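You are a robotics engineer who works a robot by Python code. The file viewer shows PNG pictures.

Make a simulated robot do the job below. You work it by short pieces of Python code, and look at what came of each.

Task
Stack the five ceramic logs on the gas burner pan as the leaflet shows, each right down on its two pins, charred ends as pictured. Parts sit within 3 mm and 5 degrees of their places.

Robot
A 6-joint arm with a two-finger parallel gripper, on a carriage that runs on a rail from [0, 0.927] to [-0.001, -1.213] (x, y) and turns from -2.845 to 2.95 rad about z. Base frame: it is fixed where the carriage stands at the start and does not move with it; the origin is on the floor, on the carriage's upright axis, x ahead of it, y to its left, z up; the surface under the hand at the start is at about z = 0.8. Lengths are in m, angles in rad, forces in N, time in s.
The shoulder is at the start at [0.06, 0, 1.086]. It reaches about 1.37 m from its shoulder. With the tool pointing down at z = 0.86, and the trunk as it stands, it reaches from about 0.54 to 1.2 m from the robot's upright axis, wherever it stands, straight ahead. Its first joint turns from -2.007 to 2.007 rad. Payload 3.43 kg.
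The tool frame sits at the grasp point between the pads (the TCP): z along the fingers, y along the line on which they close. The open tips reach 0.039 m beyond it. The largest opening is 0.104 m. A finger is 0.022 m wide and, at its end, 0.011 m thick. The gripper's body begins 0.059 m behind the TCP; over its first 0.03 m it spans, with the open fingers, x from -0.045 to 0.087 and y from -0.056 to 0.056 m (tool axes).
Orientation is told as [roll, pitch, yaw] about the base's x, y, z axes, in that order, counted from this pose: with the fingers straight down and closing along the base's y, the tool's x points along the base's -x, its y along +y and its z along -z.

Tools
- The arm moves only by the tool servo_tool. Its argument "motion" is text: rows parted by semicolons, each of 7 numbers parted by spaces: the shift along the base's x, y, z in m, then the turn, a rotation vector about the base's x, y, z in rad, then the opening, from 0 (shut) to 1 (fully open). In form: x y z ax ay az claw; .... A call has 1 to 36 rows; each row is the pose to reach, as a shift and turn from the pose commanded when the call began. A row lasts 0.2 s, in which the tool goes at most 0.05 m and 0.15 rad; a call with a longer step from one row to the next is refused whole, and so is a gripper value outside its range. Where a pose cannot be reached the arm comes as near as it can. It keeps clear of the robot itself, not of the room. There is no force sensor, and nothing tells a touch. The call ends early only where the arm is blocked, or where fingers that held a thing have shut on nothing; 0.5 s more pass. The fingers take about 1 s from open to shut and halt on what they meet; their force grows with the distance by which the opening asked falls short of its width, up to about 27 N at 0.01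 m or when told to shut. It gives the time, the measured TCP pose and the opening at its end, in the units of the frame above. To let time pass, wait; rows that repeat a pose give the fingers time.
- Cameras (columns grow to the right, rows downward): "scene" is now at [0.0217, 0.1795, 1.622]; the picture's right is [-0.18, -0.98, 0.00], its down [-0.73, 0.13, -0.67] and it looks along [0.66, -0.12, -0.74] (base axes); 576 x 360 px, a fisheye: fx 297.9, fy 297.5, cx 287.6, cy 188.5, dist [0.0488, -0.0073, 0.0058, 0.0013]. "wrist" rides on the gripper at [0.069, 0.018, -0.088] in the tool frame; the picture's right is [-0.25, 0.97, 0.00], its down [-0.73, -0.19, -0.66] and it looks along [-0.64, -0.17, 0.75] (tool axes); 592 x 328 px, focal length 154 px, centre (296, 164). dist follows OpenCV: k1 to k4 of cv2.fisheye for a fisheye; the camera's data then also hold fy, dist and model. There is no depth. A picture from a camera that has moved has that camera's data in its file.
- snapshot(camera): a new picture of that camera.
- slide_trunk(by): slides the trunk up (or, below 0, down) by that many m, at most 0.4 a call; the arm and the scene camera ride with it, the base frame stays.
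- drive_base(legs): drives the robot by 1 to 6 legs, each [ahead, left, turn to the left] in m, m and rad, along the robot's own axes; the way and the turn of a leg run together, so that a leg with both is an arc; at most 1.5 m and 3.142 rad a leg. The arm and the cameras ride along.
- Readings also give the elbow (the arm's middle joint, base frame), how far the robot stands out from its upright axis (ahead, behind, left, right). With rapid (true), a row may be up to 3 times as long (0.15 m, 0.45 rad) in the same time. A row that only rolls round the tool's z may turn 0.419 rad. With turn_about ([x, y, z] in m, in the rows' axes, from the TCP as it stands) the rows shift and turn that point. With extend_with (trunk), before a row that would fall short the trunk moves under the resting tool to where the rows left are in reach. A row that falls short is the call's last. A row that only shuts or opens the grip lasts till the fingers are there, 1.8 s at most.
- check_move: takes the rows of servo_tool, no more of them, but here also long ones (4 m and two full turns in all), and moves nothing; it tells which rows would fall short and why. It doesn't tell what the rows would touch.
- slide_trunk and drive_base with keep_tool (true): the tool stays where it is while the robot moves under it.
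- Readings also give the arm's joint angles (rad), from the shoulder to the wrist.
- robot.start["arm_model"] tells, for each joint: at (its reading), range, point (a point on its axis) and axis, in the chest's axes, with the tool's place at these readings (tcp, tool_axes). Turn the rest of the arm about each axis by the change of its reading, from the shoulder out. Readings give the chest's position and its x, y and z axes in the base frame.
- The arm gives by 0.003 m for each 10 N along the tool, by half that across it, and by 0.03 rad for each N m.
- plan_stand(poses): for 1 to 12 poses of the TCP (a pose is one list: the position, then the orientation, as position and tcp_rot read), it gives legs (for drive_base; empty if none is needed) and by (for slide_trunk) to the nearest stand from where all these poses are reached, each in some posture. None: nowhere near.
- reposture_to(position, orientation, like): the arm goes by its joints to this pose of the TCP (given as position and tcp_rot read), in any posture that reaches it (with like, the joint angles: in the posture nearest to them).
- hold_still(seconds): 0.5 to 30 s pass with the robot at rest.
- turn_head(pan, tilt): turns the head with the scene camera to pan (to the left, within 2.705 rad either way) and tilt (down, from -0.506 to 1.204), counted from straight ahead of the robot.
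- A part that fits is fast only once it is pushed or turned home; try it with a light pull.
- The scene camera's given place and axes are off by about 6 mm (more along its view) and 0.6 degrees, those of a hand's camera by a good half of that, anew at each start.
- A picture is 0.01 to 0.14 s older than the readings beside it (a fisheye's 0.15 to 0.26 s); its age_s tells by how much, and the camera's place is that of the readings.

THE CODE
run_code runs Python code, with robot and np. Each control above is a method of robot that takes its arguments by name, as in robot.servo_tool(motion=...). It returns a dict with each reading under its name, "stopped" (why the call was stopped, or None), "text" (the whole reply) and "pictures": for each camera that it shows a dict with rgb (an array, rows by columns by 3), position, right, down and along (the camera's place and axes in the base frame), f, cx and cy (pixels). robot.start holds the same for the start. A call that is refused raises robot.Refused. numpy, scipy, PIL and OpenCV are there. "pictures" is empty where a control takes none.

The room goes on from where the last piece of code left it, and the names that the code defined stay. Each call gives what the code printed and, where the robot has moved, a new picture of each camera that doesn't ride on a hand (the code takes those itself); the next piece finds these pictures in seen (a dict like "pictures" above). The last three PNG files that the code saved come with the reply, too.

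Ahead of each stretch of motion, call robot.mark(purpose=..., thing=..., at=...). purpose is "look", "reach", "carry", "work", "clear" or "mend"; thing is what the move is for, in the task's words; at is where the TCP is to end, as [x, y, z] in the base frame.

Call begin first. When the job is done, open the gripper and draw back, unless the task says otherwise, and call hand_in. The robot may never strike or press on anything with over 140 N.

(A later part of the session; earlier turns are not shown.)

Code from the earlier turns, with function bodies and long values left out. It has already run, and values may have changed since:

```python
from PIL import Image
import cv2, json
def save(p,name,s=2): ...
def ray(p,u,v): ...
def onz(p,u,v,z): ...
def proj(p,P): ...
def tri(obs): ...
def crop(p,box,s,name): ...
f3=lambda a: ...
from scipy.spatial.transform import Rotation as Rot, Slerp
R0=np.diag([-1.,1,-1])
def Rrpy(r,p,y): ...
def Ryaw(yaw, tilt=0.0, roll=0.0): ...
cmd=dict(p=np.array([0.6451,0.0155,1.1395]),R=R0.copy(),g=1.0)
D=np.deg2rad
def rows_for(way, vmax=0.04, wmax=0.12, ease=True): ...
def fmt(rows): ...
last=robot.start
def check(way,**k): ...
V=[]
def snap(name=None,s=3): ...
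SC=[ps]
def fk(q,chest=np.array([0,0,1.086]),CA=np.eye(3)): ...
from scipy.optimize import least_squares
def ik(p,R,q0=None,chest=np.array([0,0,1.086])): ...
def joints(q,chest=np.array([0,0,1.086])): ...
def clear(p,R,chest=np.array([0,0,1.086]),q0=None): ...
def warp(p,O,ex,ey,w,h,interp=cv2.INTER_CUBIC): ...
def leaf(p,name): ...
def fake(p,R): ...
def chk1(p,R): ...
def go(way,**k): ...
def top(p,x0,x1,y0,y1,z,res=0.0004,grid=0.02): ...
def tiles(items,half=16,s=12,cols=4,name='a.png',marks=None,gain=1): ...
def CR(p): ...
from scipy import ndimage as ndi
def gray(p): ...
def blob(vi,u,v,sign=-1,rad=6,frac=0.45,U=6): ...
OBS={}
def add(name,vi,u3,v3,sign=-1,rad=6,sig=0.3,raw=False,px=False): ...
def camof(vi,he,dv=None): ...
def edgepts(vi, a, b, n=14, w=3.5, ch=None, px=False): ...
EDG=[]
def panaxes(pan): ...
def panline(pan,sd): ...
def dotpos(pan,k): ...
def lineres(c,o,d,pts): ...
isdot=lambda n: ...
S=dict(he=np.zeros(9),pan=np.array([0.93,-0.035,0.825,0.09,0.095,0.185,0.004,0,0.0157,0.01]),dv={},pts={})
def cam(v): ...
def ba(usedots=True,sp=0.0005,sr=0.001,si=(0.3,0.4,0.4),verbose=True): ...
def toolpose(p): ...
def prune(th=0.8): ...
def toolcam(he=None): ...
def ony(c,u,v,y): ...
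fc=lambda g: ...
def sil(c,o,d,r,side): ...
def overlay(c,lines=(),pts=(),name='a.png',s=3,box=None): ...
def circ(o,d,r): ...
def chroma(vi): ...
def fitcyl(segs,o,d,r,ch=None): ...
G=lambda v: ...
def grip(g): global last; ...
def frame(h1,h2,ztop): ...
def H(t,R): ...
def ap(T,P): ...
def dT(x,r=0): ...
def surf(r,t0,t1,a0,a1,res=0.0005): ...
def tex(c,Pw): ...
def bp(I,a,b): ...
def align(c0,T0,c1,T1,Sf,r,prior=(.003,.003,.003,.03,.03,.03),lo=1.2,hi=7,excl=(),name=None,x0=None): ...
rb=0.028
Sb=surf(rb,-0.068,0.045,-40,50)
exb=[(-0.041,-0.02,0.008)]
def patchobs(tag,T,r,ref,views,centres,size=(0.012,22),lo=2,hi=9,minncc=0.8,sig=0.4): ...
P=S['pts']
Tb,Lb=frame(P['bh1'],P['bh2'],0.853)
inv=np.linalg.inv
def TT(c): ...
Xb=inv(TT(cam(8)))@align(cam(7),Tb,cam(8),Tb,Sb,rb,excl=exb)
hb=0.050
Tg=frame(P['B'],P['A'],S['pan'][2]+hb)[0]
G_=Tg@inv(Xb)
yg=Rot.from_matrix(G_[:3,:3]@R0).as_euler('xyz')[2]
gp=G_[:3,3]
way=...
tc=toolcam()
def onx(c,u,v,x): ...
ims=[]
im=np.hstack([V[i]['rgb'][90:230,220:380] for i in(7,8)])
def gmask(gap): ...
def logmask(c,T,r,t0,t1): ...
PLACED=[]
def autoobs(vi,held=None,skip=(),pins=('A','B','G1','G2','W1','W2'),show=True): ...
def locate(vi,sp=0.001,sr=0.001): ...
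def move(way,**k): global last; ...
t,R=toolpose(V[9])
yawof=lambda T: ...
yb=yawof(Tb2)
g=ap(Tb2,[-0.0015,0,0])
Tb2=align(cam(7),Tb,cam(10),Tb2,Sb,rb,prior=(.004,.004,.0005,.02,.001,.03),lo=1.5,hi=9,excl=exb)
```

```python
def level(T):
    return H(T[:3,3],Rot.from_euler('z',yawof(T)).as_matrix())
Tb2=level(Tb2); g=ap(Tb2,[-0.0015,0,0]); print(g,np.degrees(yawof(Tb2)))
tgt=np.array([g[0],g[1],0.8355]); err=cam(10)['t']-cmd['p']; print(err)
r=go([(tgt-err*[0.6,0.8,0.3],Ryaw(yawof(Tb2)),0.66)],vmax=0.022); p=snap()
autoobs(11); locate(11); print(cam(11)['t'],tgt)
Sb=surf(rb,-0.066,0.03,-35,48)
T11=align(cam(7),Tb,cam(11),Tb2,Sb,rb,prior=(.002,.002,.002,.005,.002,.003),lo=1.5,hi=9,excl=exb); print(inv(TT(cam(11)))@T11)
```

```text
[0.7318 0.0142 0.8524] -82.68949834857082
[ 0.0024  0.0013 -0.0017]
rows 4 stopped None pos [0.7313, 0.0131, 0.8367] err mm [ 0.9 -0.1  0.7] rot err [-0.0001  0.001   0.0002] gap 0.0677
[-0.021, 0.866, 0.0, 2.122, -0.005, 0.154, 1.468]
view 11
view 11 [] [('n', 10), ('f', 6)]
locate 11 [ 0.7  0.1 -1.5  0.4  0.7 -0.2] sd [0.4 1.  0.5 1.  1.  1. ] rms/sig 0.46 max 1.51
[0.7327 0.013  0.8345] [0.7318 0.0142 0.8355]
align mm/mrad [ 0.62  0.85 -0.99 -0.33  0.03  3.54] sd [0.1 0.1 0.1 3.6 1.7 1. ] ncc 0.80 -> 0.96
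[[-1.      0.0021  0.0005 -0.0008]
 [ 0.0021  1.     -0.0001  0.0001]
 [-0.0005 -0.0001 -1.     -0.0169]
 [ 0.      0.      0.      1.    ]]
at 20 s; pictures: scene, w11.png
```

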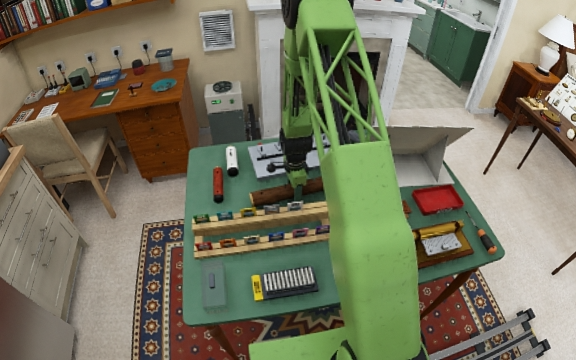

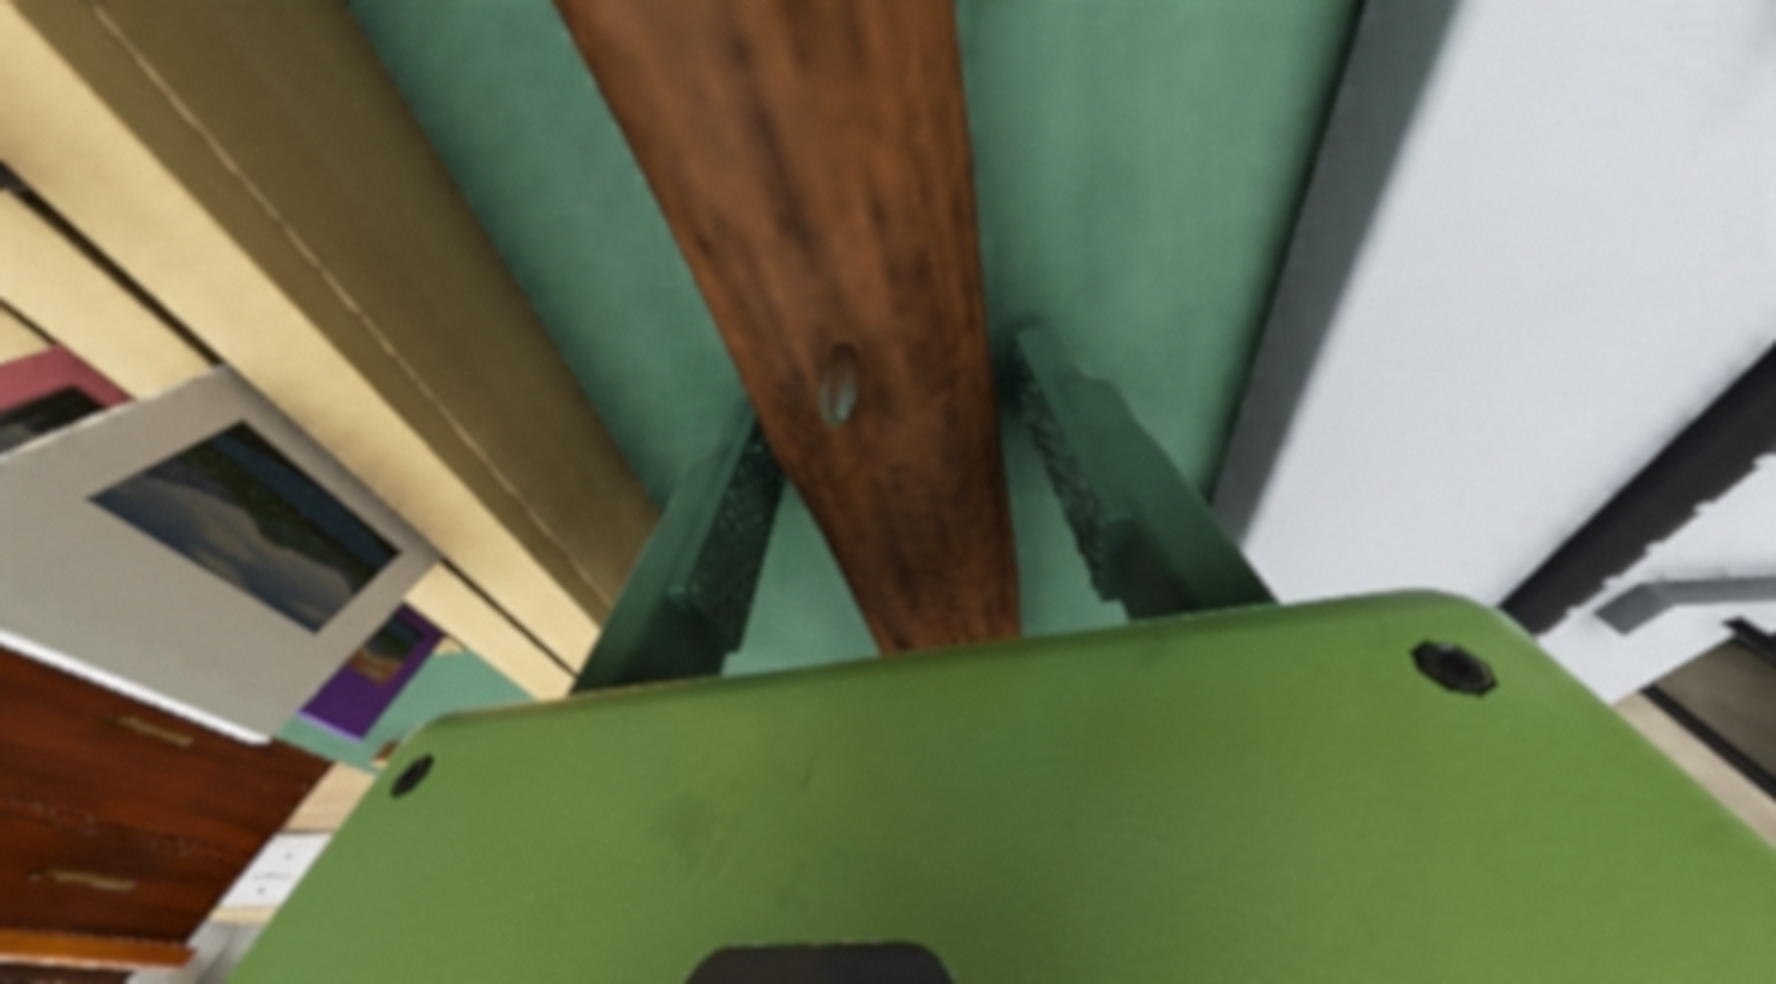

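```python
grip(0.0); p=snap()
Xb0=inv(TT(cam(11)))@T11
exb=[(-0.041,-0.012,0.008)]
_=align(cam(11),T11,cam(12),TT(cam(12))@Xb0,Sb,rb,excl=exb)
robot.mark(purpose='carry',thing='brown ceramic log',at=[0.880,-0.043,0.860])
rows=[np.r_[0,0,z,0,0,0,0] for z in(0.002,0.007,0.014,0.021,0.025)]
r=move([(cmd['p']+[0,0,0.025],cmd['R'],0)],rows=rows); p=snap()
T13=align(cam(11),T11,cam(13),TT(cam(13))@Xb0,Sb,rb,excl=exb); print(cam(13)['t']-cmd['p'])
```

```text
stopped None pos [0.7309, 0.0133, 0.8371] [0.005, 0.001, -1.442] gap 0.0547 [-0.021, 0.864, 0.0, 2.124, 0.003, 0.15, 1.459]
view 12
align mm/mrad [ 0.09  0.27 -0.46 -7.14  0.54 -1.96] sd [0.1 0.1 0.1 4.7 2.9 1. ] ncc 0.88 -> 0.96
rows 5 stopped None pos [0.7325, 0.013, 0.8613] err mm [ 2.1 -0.2  0.3] rot err [ 0.0003 -0.002   0.0002] gap 0.0547
view 13
align mm/mrad [ 0.11  0.27 -0.43 -7.3   0.23 -1.77] sd [0.1 0.1 0.1 4.7 2.9 1. ] ncc 0.88 -> 0.96
[0.0022 0.     0.0001]
at 23 s; pictures: scene, w12.png, w13.png
```

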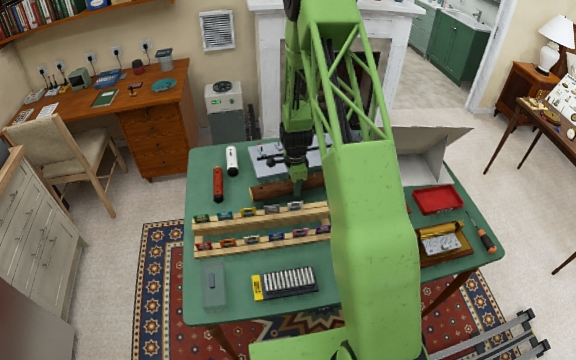

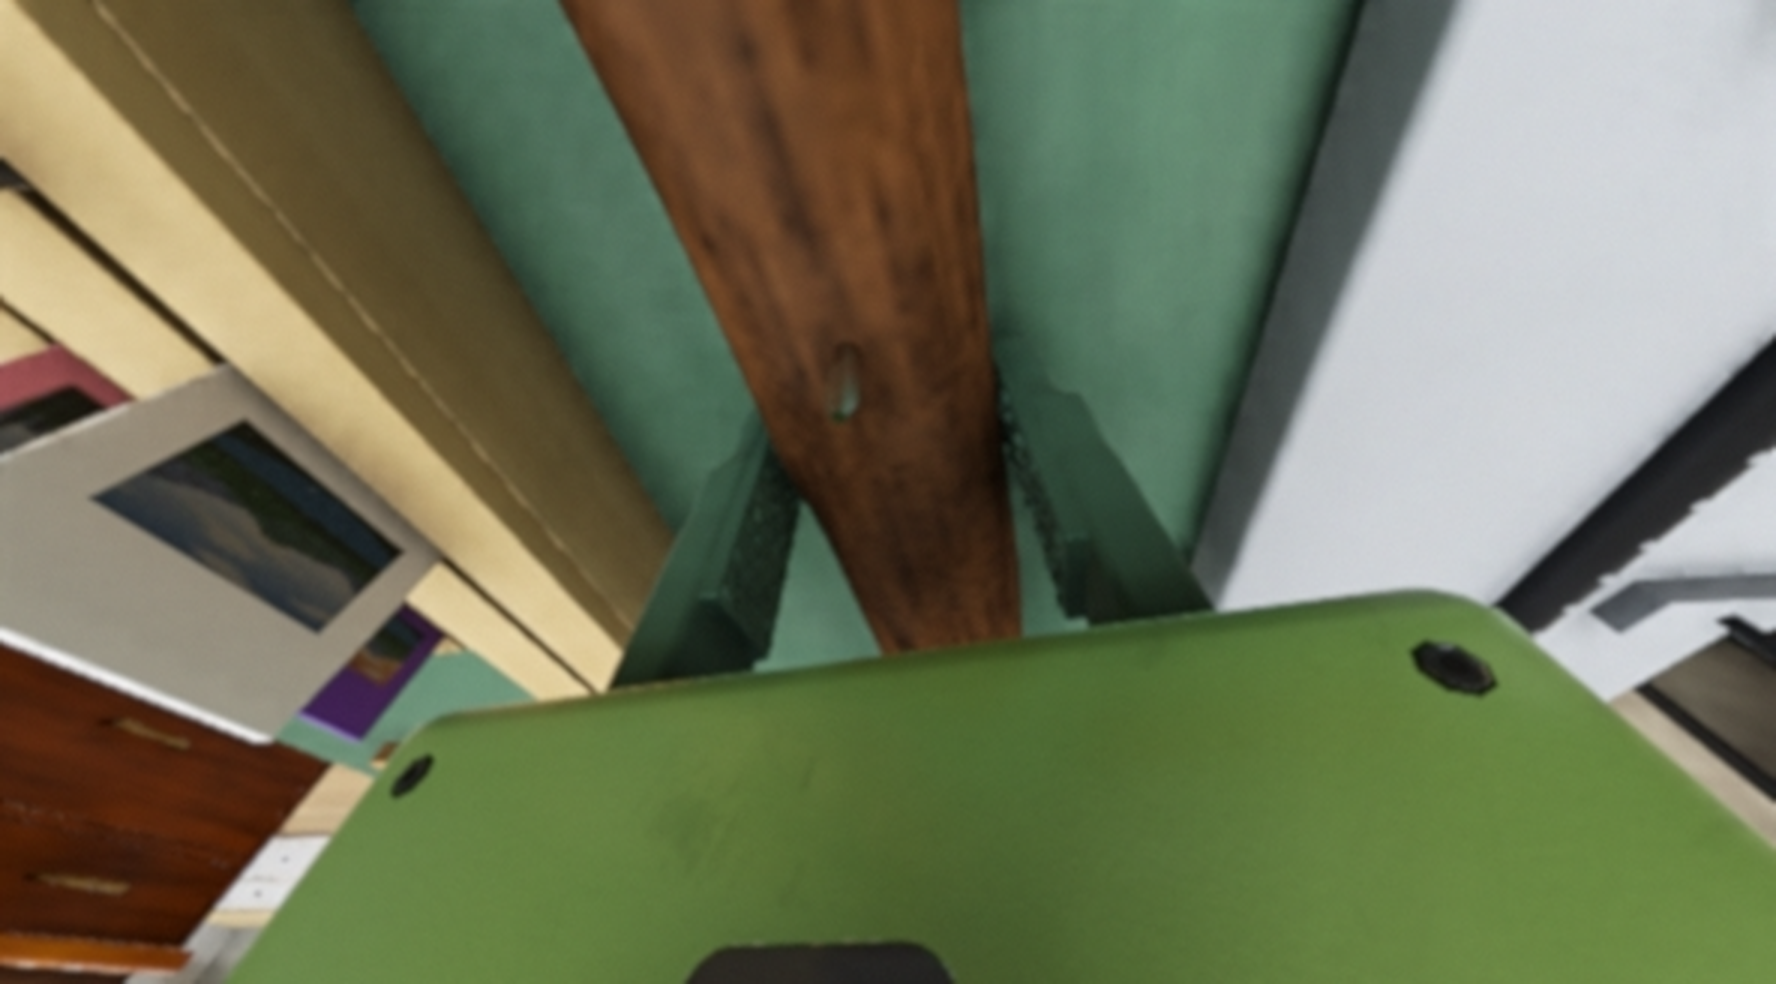

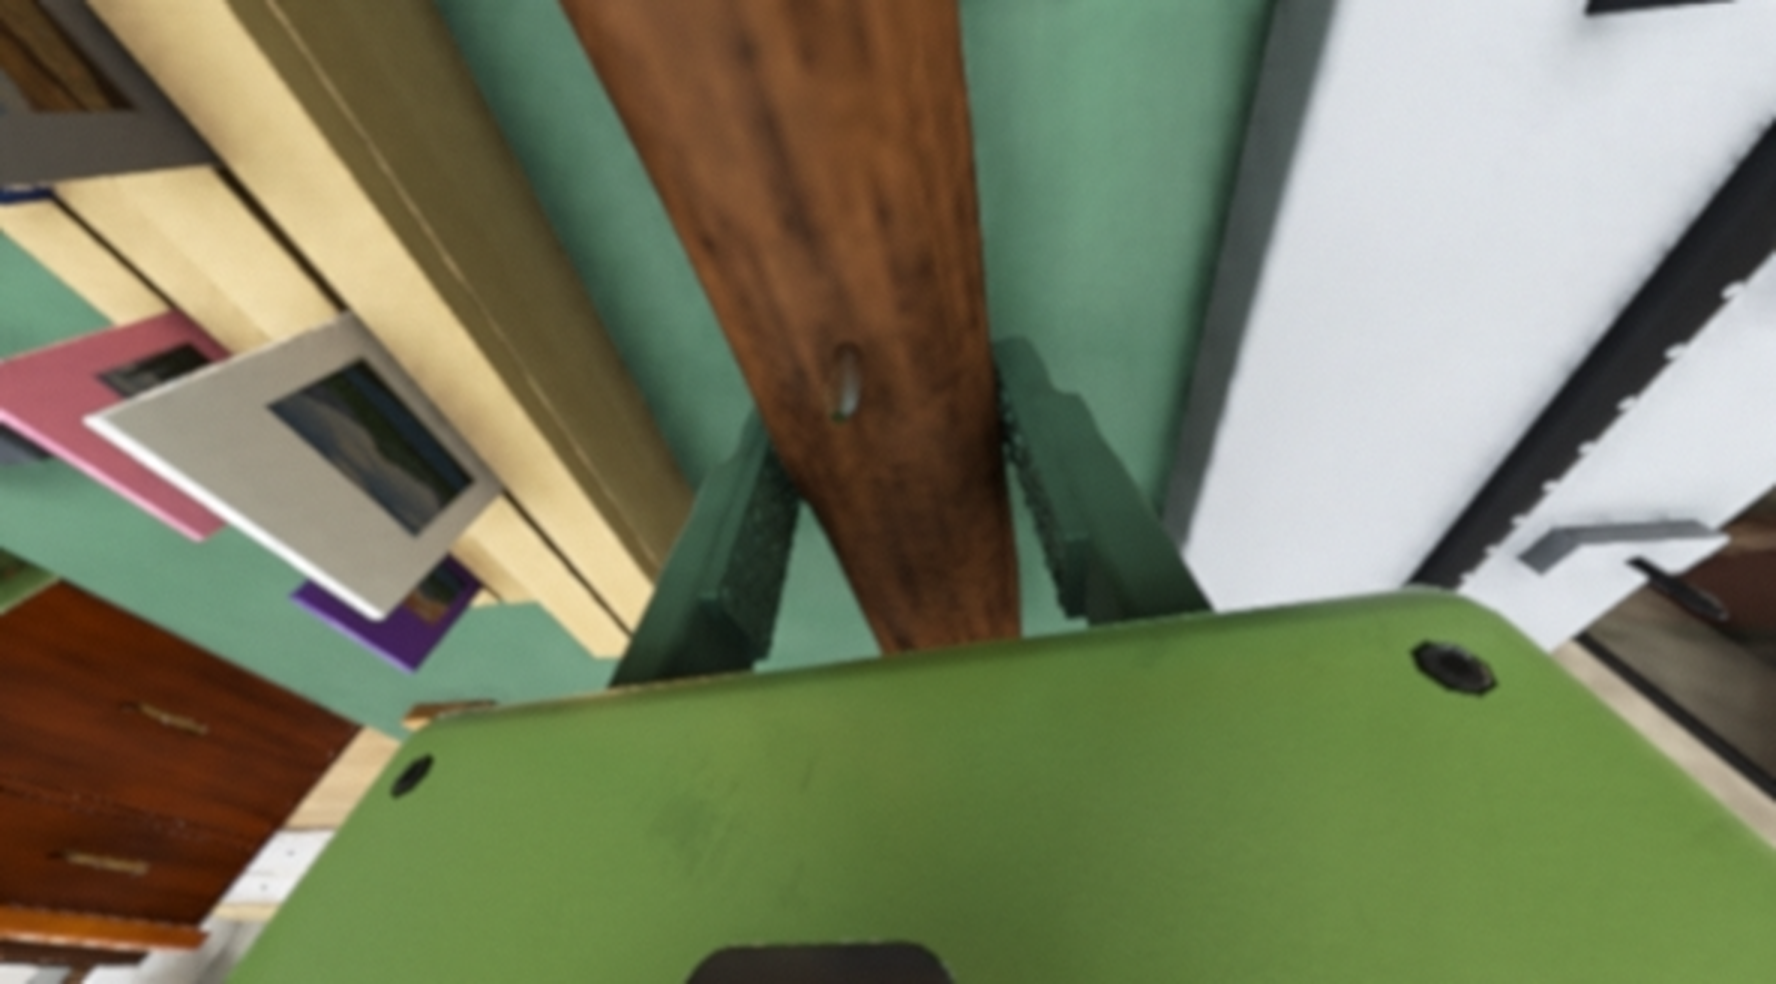

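```python
def rows_for(way,vmax=0.04,wmax=0.13,sm=0.9):
    P=[cmd['p']]+[np.array(w[0],float) for w in way]; Rs=[cmd['R']]+[w[1] for w in way]; G=[cmd['g']]+[w[2] for w in way]
    seg=[max(np.linalg.norm(P[i+1]-P[i])/vmax,Rot.from_matrix(Rs[i+1]@Rs[i].T).magnitude()/wmax,1e-3) for i in range(len(way))]
    S_=np.r_[0,np.cumsum(seg)]; T=S_[-1]
    n=max(int(np.ceil(T+2.0)),2); i=np.arange(n); w=np.minimum(np.minimum((i+1)/2.6,(n-i)/3.2),1)
    s=np.minimum(np.cumsum(w)/w.sum()*T,T); sl=Slerp(S_,Rot.from_matrix(np.array(Rs))); rows=[]; prev=np.zeros(3)
    for t in s:
        h=min(sm,t,T-t); ts=np.linspace(t-h,t+h,9)
        p=np.array([np.interp(ts,S_,[q[k] for q in P]).mean() for k in range(3)])
        rv=Rot.from_matrix(sl(t).as_matrix()@cmd['R'].T).as_rotvec(); a=np.linalg.norm(rv)
        if np.linalg.norm(rv-prev)>3: rv=rv*(a-2*np.pi)/a
        prev=rv; rows.append(np.r_[p-cmd['p'],rv,np.interp(t,S_,G)])
    return rows
Xb=inv(TT(cam(13)))@T13
P=S['pts']; Tg=frame(P['B'],P['A'],S['pan'][2]+hb)[0]; G_=Tg@inv(Xb); gp=G_[:3,3]; Rg=G_[:3,:3]; print(gp,Rot.from_matrix(Rg@R0).as_euler('xyz'))
way=[([0.735,0.013,0.92],Ryaw(yb),0),([0.775,0.01,0.95],Ryaw(yb+D(12)),0),([0.85,0.0,0.95],Ryaw(D(0)),0),([gp[0],-0.025,0.935],Ryaw(D(70)),0),([gp[0],gp[1],0.92],Rg,0),([gp[0],gp[1],gp[2]+0.042],Rg,0)]
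r=go(way,vmax=0.03,wmax=0.14); p=snap()
```

```text
[ 0.8806 -0.0432  0.8608] [0.0072 0.0003 1.6759]
rows 27 stopped None pos [0.8829, -0.0426, 0.9038] err mm [2.3 0.6 1. ] rot err [ 0.0026 -0.0029 -0.0039] gap 0.0547
[0.052, 0.871, 0.0, 1.756, 0.0, 0.522, -1.724]
view 14
at 29 s; pictures: scene, w14.png
```

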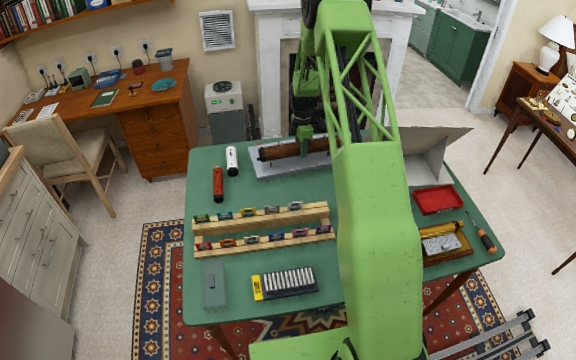

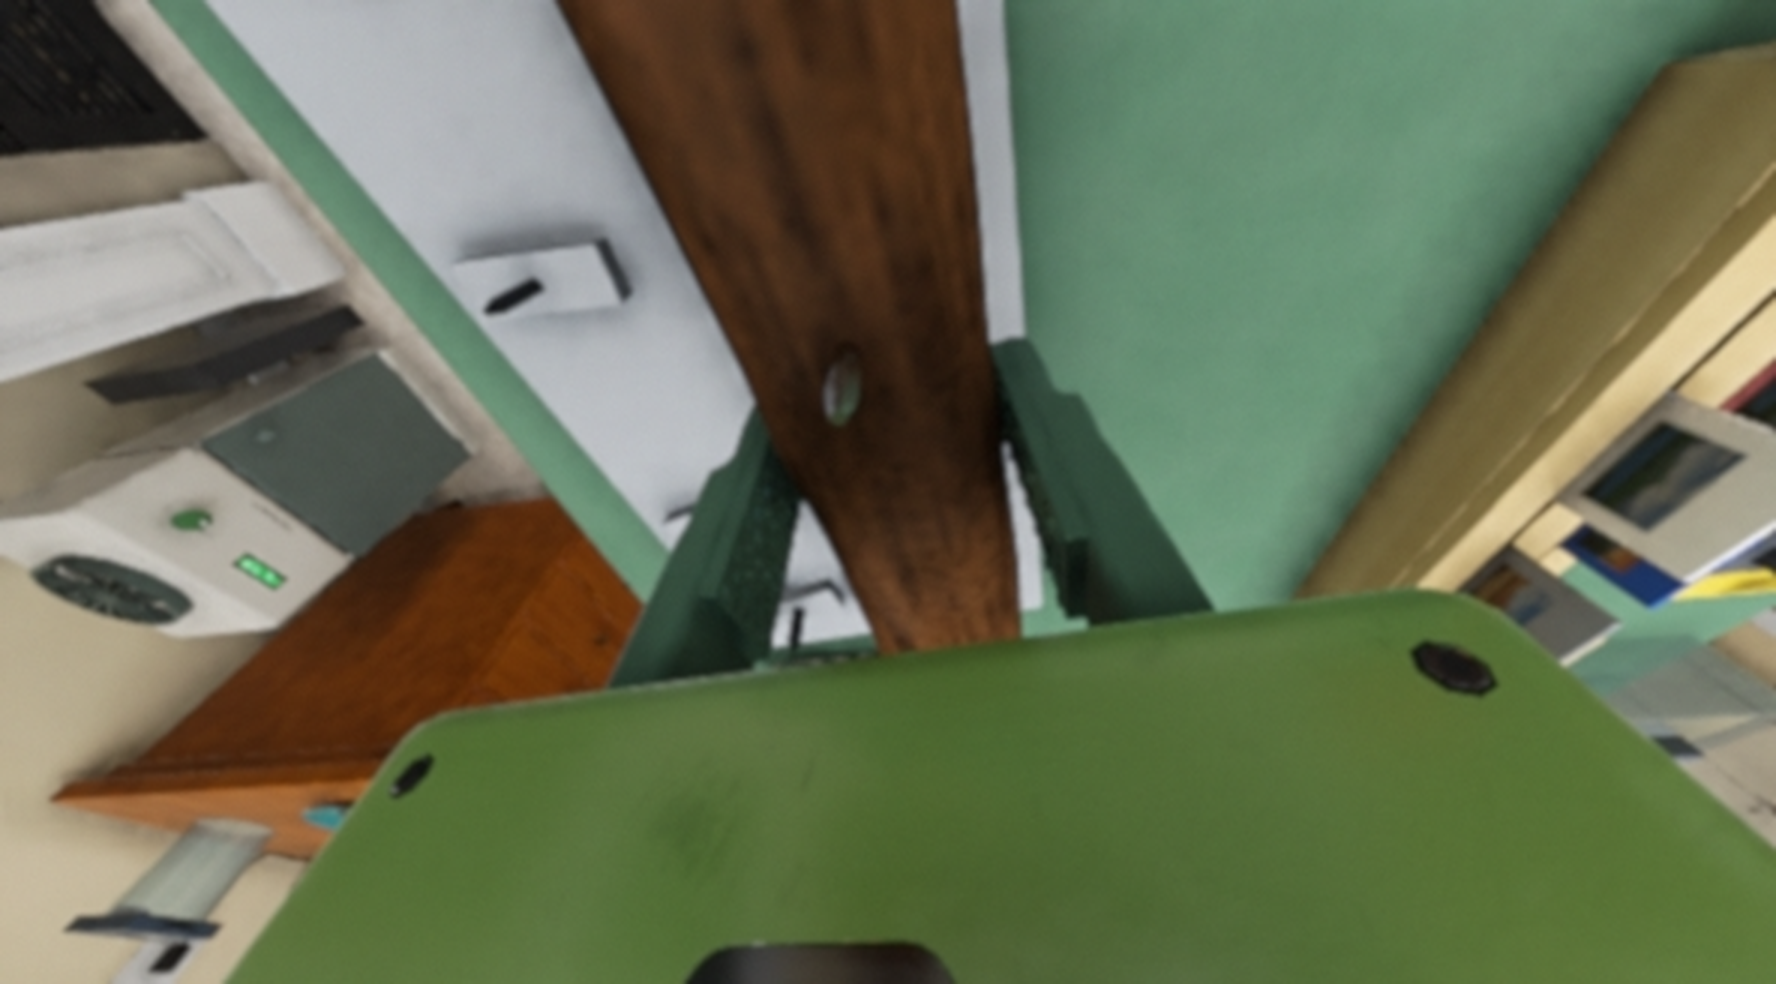

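```python
SC.append(seen['scene'])
Tl=TT(cam(14))@Xb
autoobs(14,held=(Tl,rb,-.16,.157))
add('G1',14,797,628,rad=9,sig=0.5)
EDG.append((14,'l',np.vstack([edgepts(14,(820,642),(858,635),n=3),edgepts(14,(1030,610),(1036,609),n=1)])))
EDG[:]=[e for e in EDG if not(e[0] in(10,11) and e[1]=='f')]
prune(2.0); ba(sp=0.0008); prune()
def report(vi,ref,X,Sf,r,h,L,pins,excl=(),prior=(.002,.002,.002,.02,.02,.02)):
    c=cam(vi); T=align(cam(ref),TT(cam(ref))@X,c,TT(c)@X,Sf,r,excl=excl,prior=prior)
    hs=ap(T,[[-L/2,0,-h],[L/2,0,-h]]); e=hs-np.array(pins)
    print('tool',c['t'],'-cmd',np.round((c['t']-V[vi]['cmd']['p'])*1000,1),'hole-pin mm',np.round(e*1000,1).tolist(),'roll,pitch mrad',np.round(Rot.from_matrix(T[:3,:3]).as_euler('xyz')[:2]*1000,1))
    return T,e
P=S['pts']; pinsb=[[*P['B'][:2],S['pan'][2]],[*P['A'][:2],S['pan'][2]]]
T,e=report(14,13,Xb,Sb,rb,hb,Lb,pinsb,exb)
```

```text
view 14 ['W1'] [('n', 10), ('f', 10), ('l', 5)]
bad G1 14 [264.3054 211.6937] (265.3333333333333, 209.0) False
view 0 rms 0.09 dv [-0.4  0.3 -0.2  0.1  0.2  0.1] []
view 1 rms 0.12 dv [0.  0.5 0.5 0.2 0.1 0.3] []
view 2 rms 0.06 dv [-0.5  0.   0.7 -0.2 -0.1 -0.4] []
view 3 rms 0.06 dv [-0.4  0.3 -0.3  0.  -0.1  0.2] []
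view 5 rms 0.08 dv [ 1.  -0.4 -0.4 -0.1  0.3  0.1] []
view 6 rms 0.14 dv [-1.1 -0.2  0.  -0.3 -0.2 -0.2] []
view 7 rms 0.06 dv [ 0.5 -0.3 -0.4  0.   0.1 -0.1] []
view 9 rms 0.04 dv [ 0.4 -0.1 -0.1 -0.2 -0.   0.2] []
view 10 dv [ 0.1  0.   0.  -0.  -0.   0.1]
view 11 dv [-0.3 -0.  -0.3  0.   0.  -0.1]
view 14 rms 0.15 dv [ 0.5 -0.2  0.5 -0.3 -0.2 -0.2] []
cost 23.930933150465762 n 335
he [-0.0042 -0.0027 -0.0004  0.0015  0.0054 -0.0076 -0.1413  0.0024  0.116 ] 
 sd [0.0006 0.0006 0.0037 0.0016 0.0019 0.0023 0.2524 0.2517 0.2979]
pan [ 0.9291 -0.0371  0.8272  0.1064  0.0949  0.1851  0.0019  0.0003  0.015
  0.0127] 
 sd [0.0005 0.0005 0.0038 0.0023 0.0002 0.0004 0.0002 0.0002 0.     0.0004]
A [0.8666 0.0769 0.8393] [0.6 0.6 3.9]
B [ 0.8922 -0.1613  0.8386] [0.6 0.6 3.8]
G1 [0.9547 0.1028 0.8501] [0.8 0.7 3.9]
G2 [0.9758 0.0298 0.8504] [0.7 0.6 3.9]
W1 [ 0.9901 -0.0795  0.8492] [0.7 0.7 3.9]
W2 [ 0.987  -0.1695  0.8479] [1.2 1.6 4.2]
bh1 [0.7114 0.1307 0.8511] [0.7 0.6 3.9]
bh2 [ 0.7418 -0.1067  0.8502] [0.5 0.5 3.8]
bp1 [0.7225 0.0473 0.871 ] [0.7 0.8 4.3]
bp2 [ 0.7359 -0.0627  0.8695] [0.8 1.9 4.7]
bt0 [0.7156 0.0655 0.8508] [0.6 0.5 3.9]
bt1 [0.7327 0.0657 0.8488] [0.5 0.5 3.9]
bt2 [0.7222 0.0226 0.8515] [0.5 0.6 3.9]
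bt3 [0.739  0.0332 0.8484] [0.5 0.6 3.9]
bt4 [ 0.7309 -0.0151  0.8508] [0.5 0.9 3.9]
align mm/mrad [ 0.02  0.1  -0.09  3.38 -0.45  0.23] sd [0.1 0.1 0.1 5.1 3.3 1. ] ncc 0.93 -> 0.93
tool [ 0.8814 -0.0426  0.9035] -cmd [0.8 0.6 0.7] hole-pin mm [[0.7, 0.4, 42.5], [1.9, 0.6, 42.8]] roll,pitch mrad [ 0.9 -1.2]
at 29 s; pictures: none, as the robot has not moved
```

```python
Tb,Lb=frame(P['bh1'],P['bh2'],0.8527)
T11=align(cam(7),Tb,cam(11),level(T11),Sb,rb,prior=(.002,.002,.002,.003,.002,.003),lo=1.5,hi=9,excl=exb); Xb0=inv(TT(cam(11)))@T11
T,e=report(14,11,Xb0,Sb,rb,hb,Lb,pinsb,exb)
def corrected(T,Tgoal,dz,rotgain=(0.5,0.5,1.0)):
    Tg=Tgoal.copy(); Tg[2,3]+=dz
    rv=Rot.from_matrix(Tg[:3,:3]@T[:3,:3].T).as_rotvec()*rotgain; dR=Rot.from_rotvec(rv).as_matrix()
    a=ap(T,[0,0,-HH]); b=ap(Tg,[0,0,-HH])
    return b+dR@(cmd['p']-a),dR@cmd['R']
HH=hb; Tg=frame(P['B'],P['A'],S['pan'][2]+hb)[0]
pp,RR=corrected(T,Tg,0.029); print(pp-cmd['p'])
r=go([(pp,RR,0)],vmax=0.01); p=snap()
autoobs(15,held=(TT(cam(15))@Xb,rb,-.16,.157)); locate(15)
T,e=report(15,11,Xb0,Sb,rb,hb,Lb,pinsb,exb)
```

```text
align mm/mrad [-0.16 -1.5   1.07 -0.16 -0.07  1.44] sd [0.1 0.1 0.1 2.6 1.7 1. ] ncc 0.49 -> 0.96
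align mm/mrad [ 0.19  0.32 -0.56 -5.4  -1.47 -1.34] sd [0.1 0.1 0.1 5.2 3.4 1.1] ncc 0.84 -> 0.93
tool [ 0.8814 -0.0426  0.9035] -cmd [0.8 0.6 0.7] hole-pin mm [[1.4, 0.6, 42.2], [2.3, 0.4, 42.7]] roll,pitch mrad [-1.  -2.1]
[-0.0018 -0.0005 -0.0135]
rows 4 stopped None pos [0.8795, -0.0444, 0.8886] err mm [ 0.7 -0.7 -0.7] rot err [ 0.0014 -0.0005  0.0015] gap 0.0547
[0.052, 0.885, 0.0, 1.763, 0.0, 0.501, -1.733]
view 15
view 15 [] [('n', 9), ('f', 10)]
locate 15 [ 0.2  0.   0.4 -0.  -0.1  0. ] sd [0.2 1.  0.2 1.  1.  1. ] rms/sig 0.19 max 0.46
align mm/mrad [ 0.19  0.29 -0.55 -6.04 -1.19 -1.46] sd [0.1 0.1 0.1 5.2 3.4 1.1] ncc 0.85 -> 0.93
tool [ 0.8793 -0.0439  0.8899] -cmd [ 0.6 -0.2  0.5] hole-pin mm [[0.3, -0.6, 28.6], [-0.7, -0.9, 29.1]] roll,pitch mrad [-0.8 -2. ]
at 30 s; pictures: scene, w15.png
```

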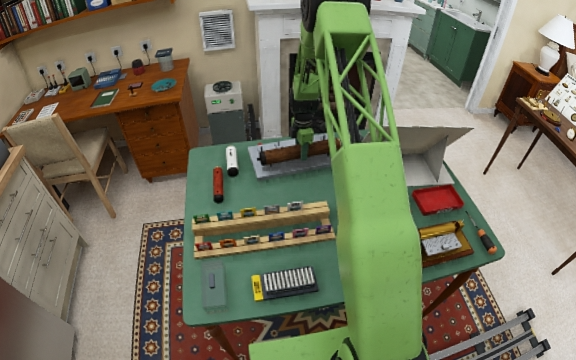

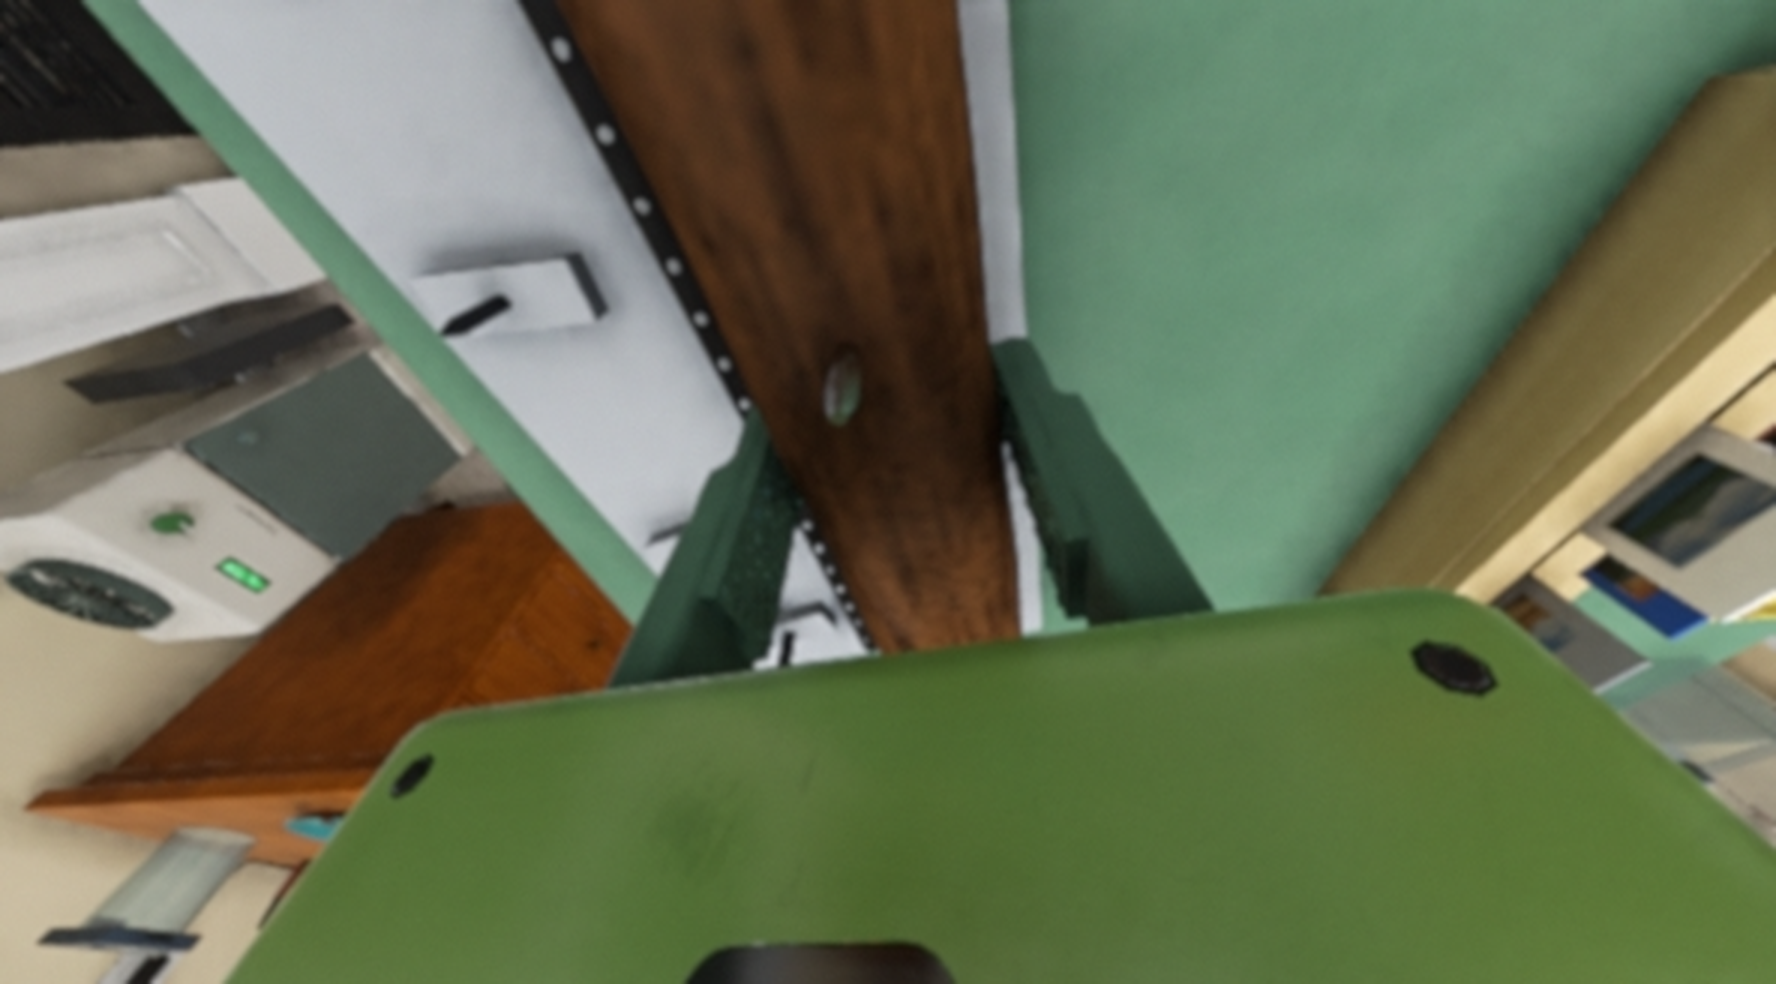

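```python
def adddots(vi,uvs,rad=4.5):
    c=cam(vi); U=np.array([proj(c,dotpos(S['pan'],k)) for k in range(21)])
    for u,v in uvs:
        k=int(np.argmin(np.linalg.norm(U-[f3(u),f3(v)],axis=1))); add('d%d'%k,vi,u,v,1,rad,0.25)
adddots(15,[(561,47),(605,133),(642,205),(674,266),(701,318),(725,364)],5); locate(15)
T,e=report(15,11,Xb0,Sb,rb,hb,Lb,pinsb,exb)
pp,RR=corrected(T,Tg,0.018,(0,0,0.5)); print(pp-cmd['p'])
assert np.abs(e[:,:2]).max()<0.0016
r=go([([pp[0],pp[1],cmd['p'][2]-0.003],RR,0),(pp,RR,0)],vmax=0.004,sm=0.4); p=snap()
autoobs(16,held=(TT(cam(16))@Xb,rb-.002,-.16,.157)); locate(16)
T,e=report(16,11,Xb0,Sb,rb,hb,Lb,pinsb,exb)
```

```text
bad d11 15 [238.8615 122.6291] (241.33333333333334, 121.0) False
locate 15 [ 0.   0.9  0.3  0.1 -0.3 -0.1] sd [0.1 0.1 0.2 1.  0.9 0.9] rms/sig 0.29 max 0.90
align mm/mrad [ 0.19  0.29 -0.55 -6.04 -1.19 -1.46] sd [0.1 0.1 0.1 5.2 3.4 1.1] ncc 0.85 -> 0.93
tool [ 0.8792 -0.043   0.8898] -cmd [0.4 0.7 0.4] hole-pin mm [[0.2, 0.3, 28.5], [-0.8, -0.0, 29.0]] roll,pitch mrad [-1.  -2.1]
[ 0.0003 -0.0001 -0.0107]
rows 5 stopped None pos [0.8816, -0.0439, 0.8794] err mm [ 2.5 -0.1  0.8] rot err [ 0.0014 -0.0005 -0.0003] gap 0.0547
[0.052, 0.899, 0.0, 1.759, -0.002, 0.49, -1.73]
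view 16
view 16 [] [('n', 8), ('f', 10)]
locate 16 [ 0.9  0.1  0.1 -0.1 -0.1  0.1] sd [0.2 1.  0.2 1.  1.  1. ] rms/sig 0.23 max 0.93
align mm/mrad [ 0.16  0.28 -0.53 -7.06 -0.86 -1.66] sd [0.1 0.1 0.1 5.2 3.3 1.1] ncc 0.85 -> 0.93
tool [ 0.8806 -0.0443  0.8795] -cmd [ 1.5 -0.5  0.9] hole-pin mm [[0.8, -1.2, 18.4], [1.1, -1.3, 18.7]] roll,pitch mrad [ 1.7 -1.2]
at 31 s; pictures: scene, w16.png
```

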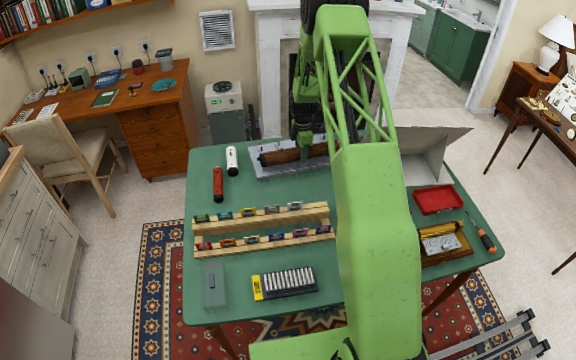

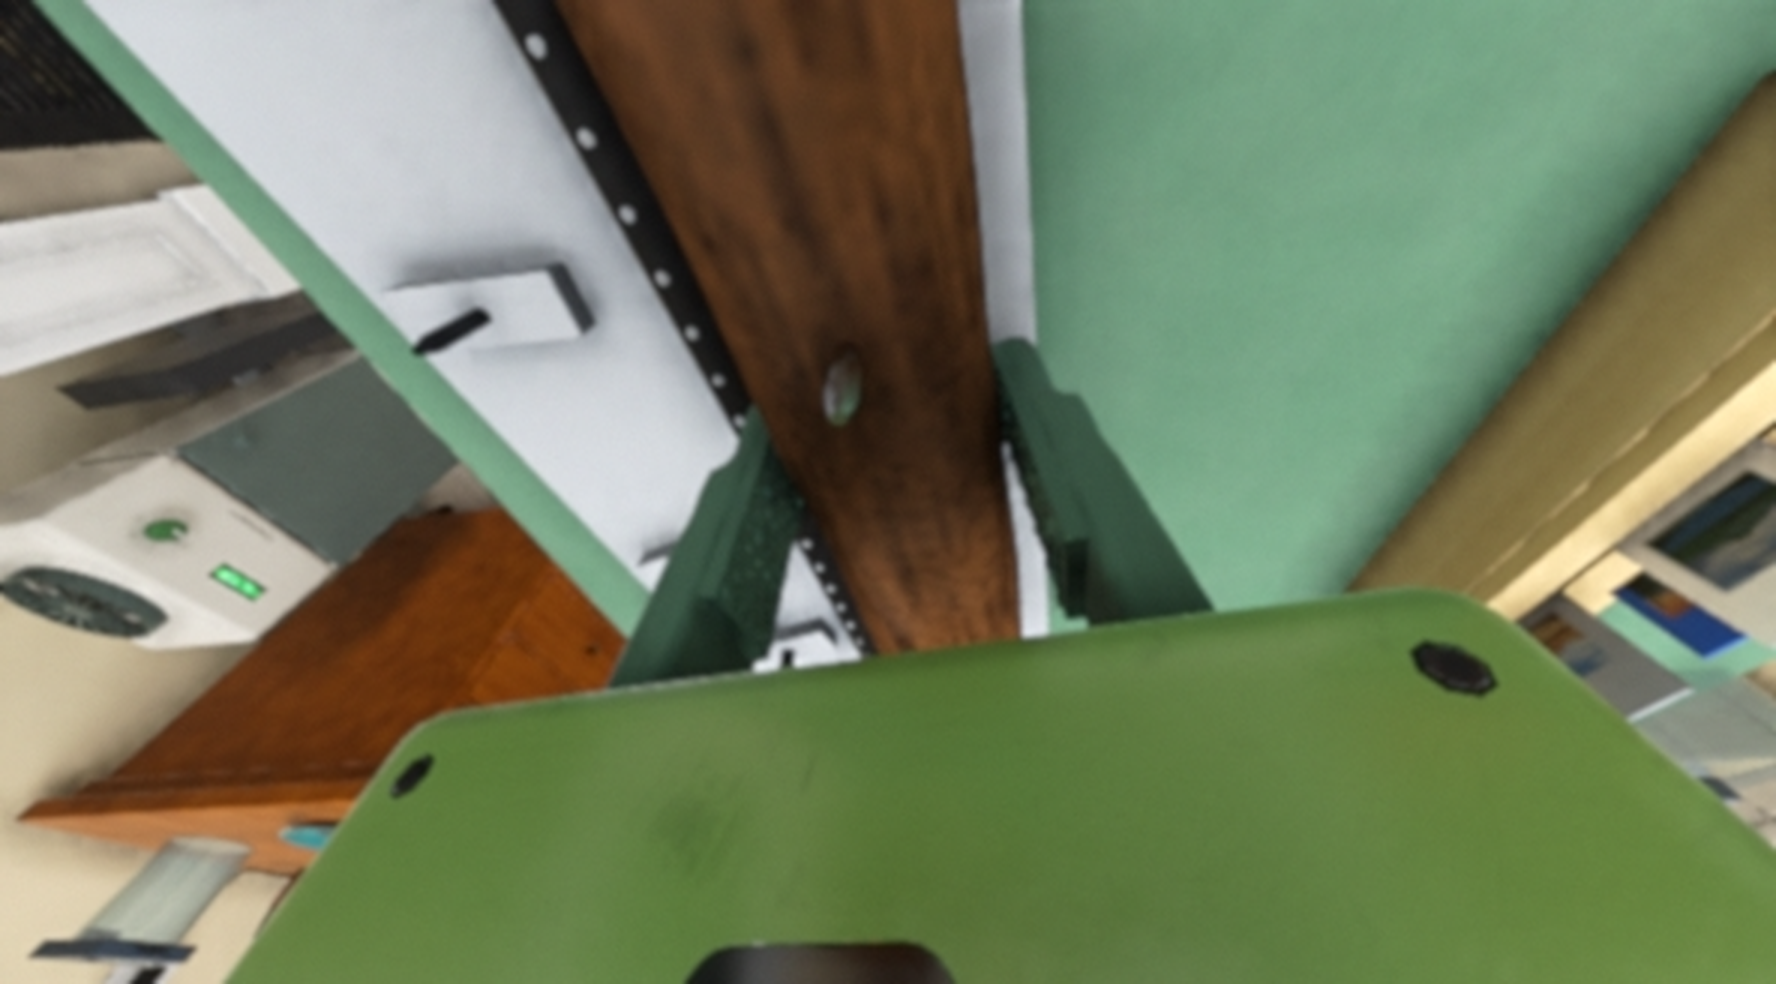

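```python
adddots(16,[(536,45),(586,137),(627,213),(662,278),(692,332)],5); locate(16)
T,e=report(16,11,Xb0,Sb,rb,hb,Lb,pinsb,exb)
pp,RR=corrected(T,Tg,-0.0005,(0,0,0)); print(pp-cmd['p'])
r=go([([pp[0],pp[1],cmd['p'][2]-0.006],RR,0),(pp,RR,0)],vmax=0.005,sm=0.4); p=snap()
autoobs(17,held=(TT(cam(17))@Xb,rb-.002,-.16,.157)); locate(17)
T,e=report(17,11,Xb0,Sb,rb,hb,Lb,pinsb,exb)
```

```text
bad d12 16 [228.1746 111.9733] (230.33333333333334, 110.33333333333333) False
locate 16 [ 0.7  1.6 -0.   0.1 -0.7  0.1] sd [0.1 0.1 0.2 1.  1.  0.9] rms/sig 0.45 max 1.57
align mm/mrad [ 0.16  0.28 -0.53 -7.06 -0.86 -1.66] sd [0.1 0.1 0.1 5.2 3.3 1.1] ncc 0.85 -> 0.93
tool [ 0.8803 -0.0428  0.8793] -cmd [1.2 1.  0.8] hole-pin mm [[0.6, 0.3, 18.2], [0.8, 0.1, 18.5]] roll,pitch mrad [ 1.  -1.4]
[-0.0007 -0.0002 -0.0188]
rows 6 stopped None pos [0.8802, -0.0435, 0.8621] err mm [1.8 0.6 2.4] rot err [ 0.0046 -0.0022 -0.0003] gap 0.0547
[0.054, 0.918, 0.0, 1.765, 0.002, 0.463, -1.733]
view 17
view 17 [] [('n', 7), ('f', 10)]
locate 17 [-0.1 -0.   0.6 -0.  -0.1 -0. ] sd [0.2 1.  0.2 1.  1.  1. ] rms/sig 0.19 max 0.55
align mm/mrad [ 0.2   0.3  -0.54 -6.19 -1.19 -1.7 ] sd [0.1 0.1 0.1 5.2 3.3 1.1] ncc 0.85 -> 0.93
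tool [ 0.8789 -0.0449  0.8623] -cmd [ 0.5 -0.8  2.5] hole-pin mm [[-0.4, -1.6, 1.0], [-0.7, -1.9, 1.5]] roll,pitch mrad [-5.2 -1.9]
at 33 s; pictures: scene, w17.png
```

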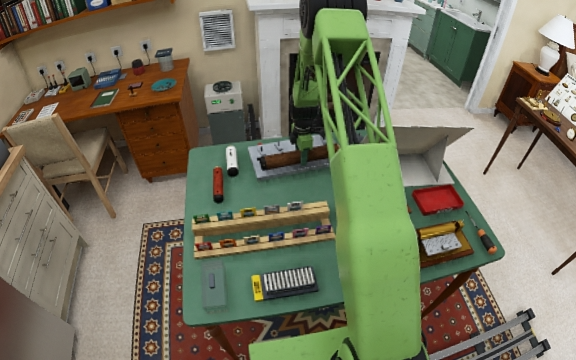

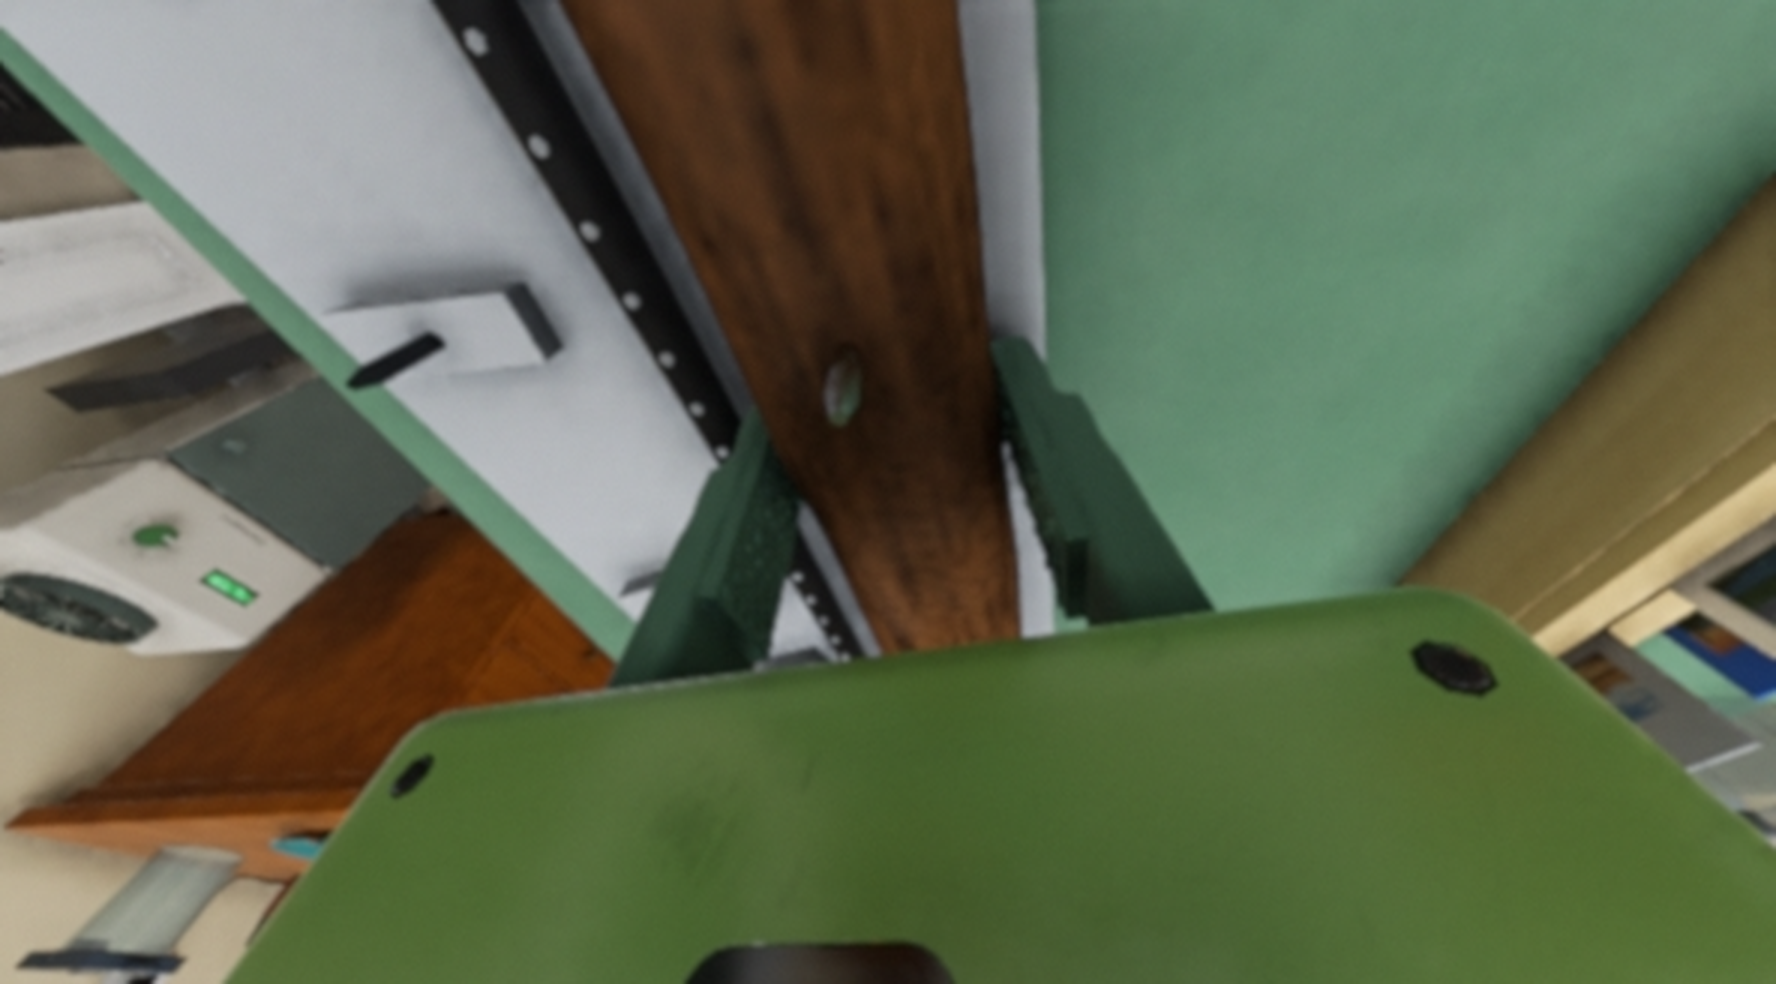

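```python
SC.append(seen['scene'])
adddots(17,[(476,41),(539,146),(589,231),(631,301),(667,359)],5.5); locate(17)
T,e=report(17,11,Xb0,Sb,rb,hb,Lb,pinsb,exb); TbP=level(T); PLACED.append((TbP,rb,-.16,.157))
g1=onz(cam(3),*OBS['gh1',3][0],0.842); g2=onz(cam(3),*OBS['gh2',3][0],0.842); Tgr,Lg=frame(g1,g2,0.843); print(g1,g2,Lg,np.degrees(yawof(Tgr)),np.linalg.norm(P['G1']-P['G2']))
robot.mark(purpose='clear',thing='brown ceramic log',at=[0.89,-0.08,0.97])
grip(0.615)
c0=cmd['p'].copy()
r=go([(c0+[0,0,0.06],cmd['R'],0.615),([0.90,-0.10,0.975],Ryaw(D(85)),0.7)],vmax=0.035); p=snap()
print(clear([*Tgr[:2,3],0.835],Ryaw(yawof(Tgr))))
```

```text
bad d12 17 [219.5564 121.0468] (222.0, 119.33333333333333) False
locate 17 [-0.2  1.7  0.6 -0.   0.3  0.1] sd [0.1 0.1 0.2 0.9 0.9 0.9] rms/sig 0.39 max 1.66
align mm/mrad [ 0.2   0.3  -0.54 -6.19 -1.19 -1.7 ] sd [0.1 0.1 0.1 5.2 3.3 1.1] ncc 0.85 -> 0.93
tool [ 0.8787 -0.0432  0.8624] -cmd [0.3 0.8 2.6] hole-pin mm [[-0.5, 0.1, 1.1], [-0.8, -0.2, 1.6]] roll,pitch mrad [-4.8 -1.9]
[ 0.9528 -0.3505  0.842 ] [ 1.0172 -0.3111  0.842 ] 0.0754867595151432 31.45716798859333 0.07599593540082321
stopped None pos [0.88, -0.043, 0.8597] [0.005, -0.001, 1.677] gap 0.0644 [0.054, 0.92, 0.0, 1.765, 0.0, 0.461, -1.731]
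rows 7 stopped None pos [0.9006, -0.0988, 0.9754] err mm [0.6 1.2 0.4] rot err [ 0.0016 -0.0042 -0.0005] gap 0.0735
[0.117, 0.81, 0.0, 1.684, 0.003, 0.646, -1.604]
view 18
(array([ 0.34,  1.1 ,  0.  ,  1.3 ,  0.  ,  0.74, -0.89]), np.float64(0.0), 'forearm', np.float64(0.155), 'hand', np.float64(0.093))
at 36 s; pictures: scene, w18.png
```

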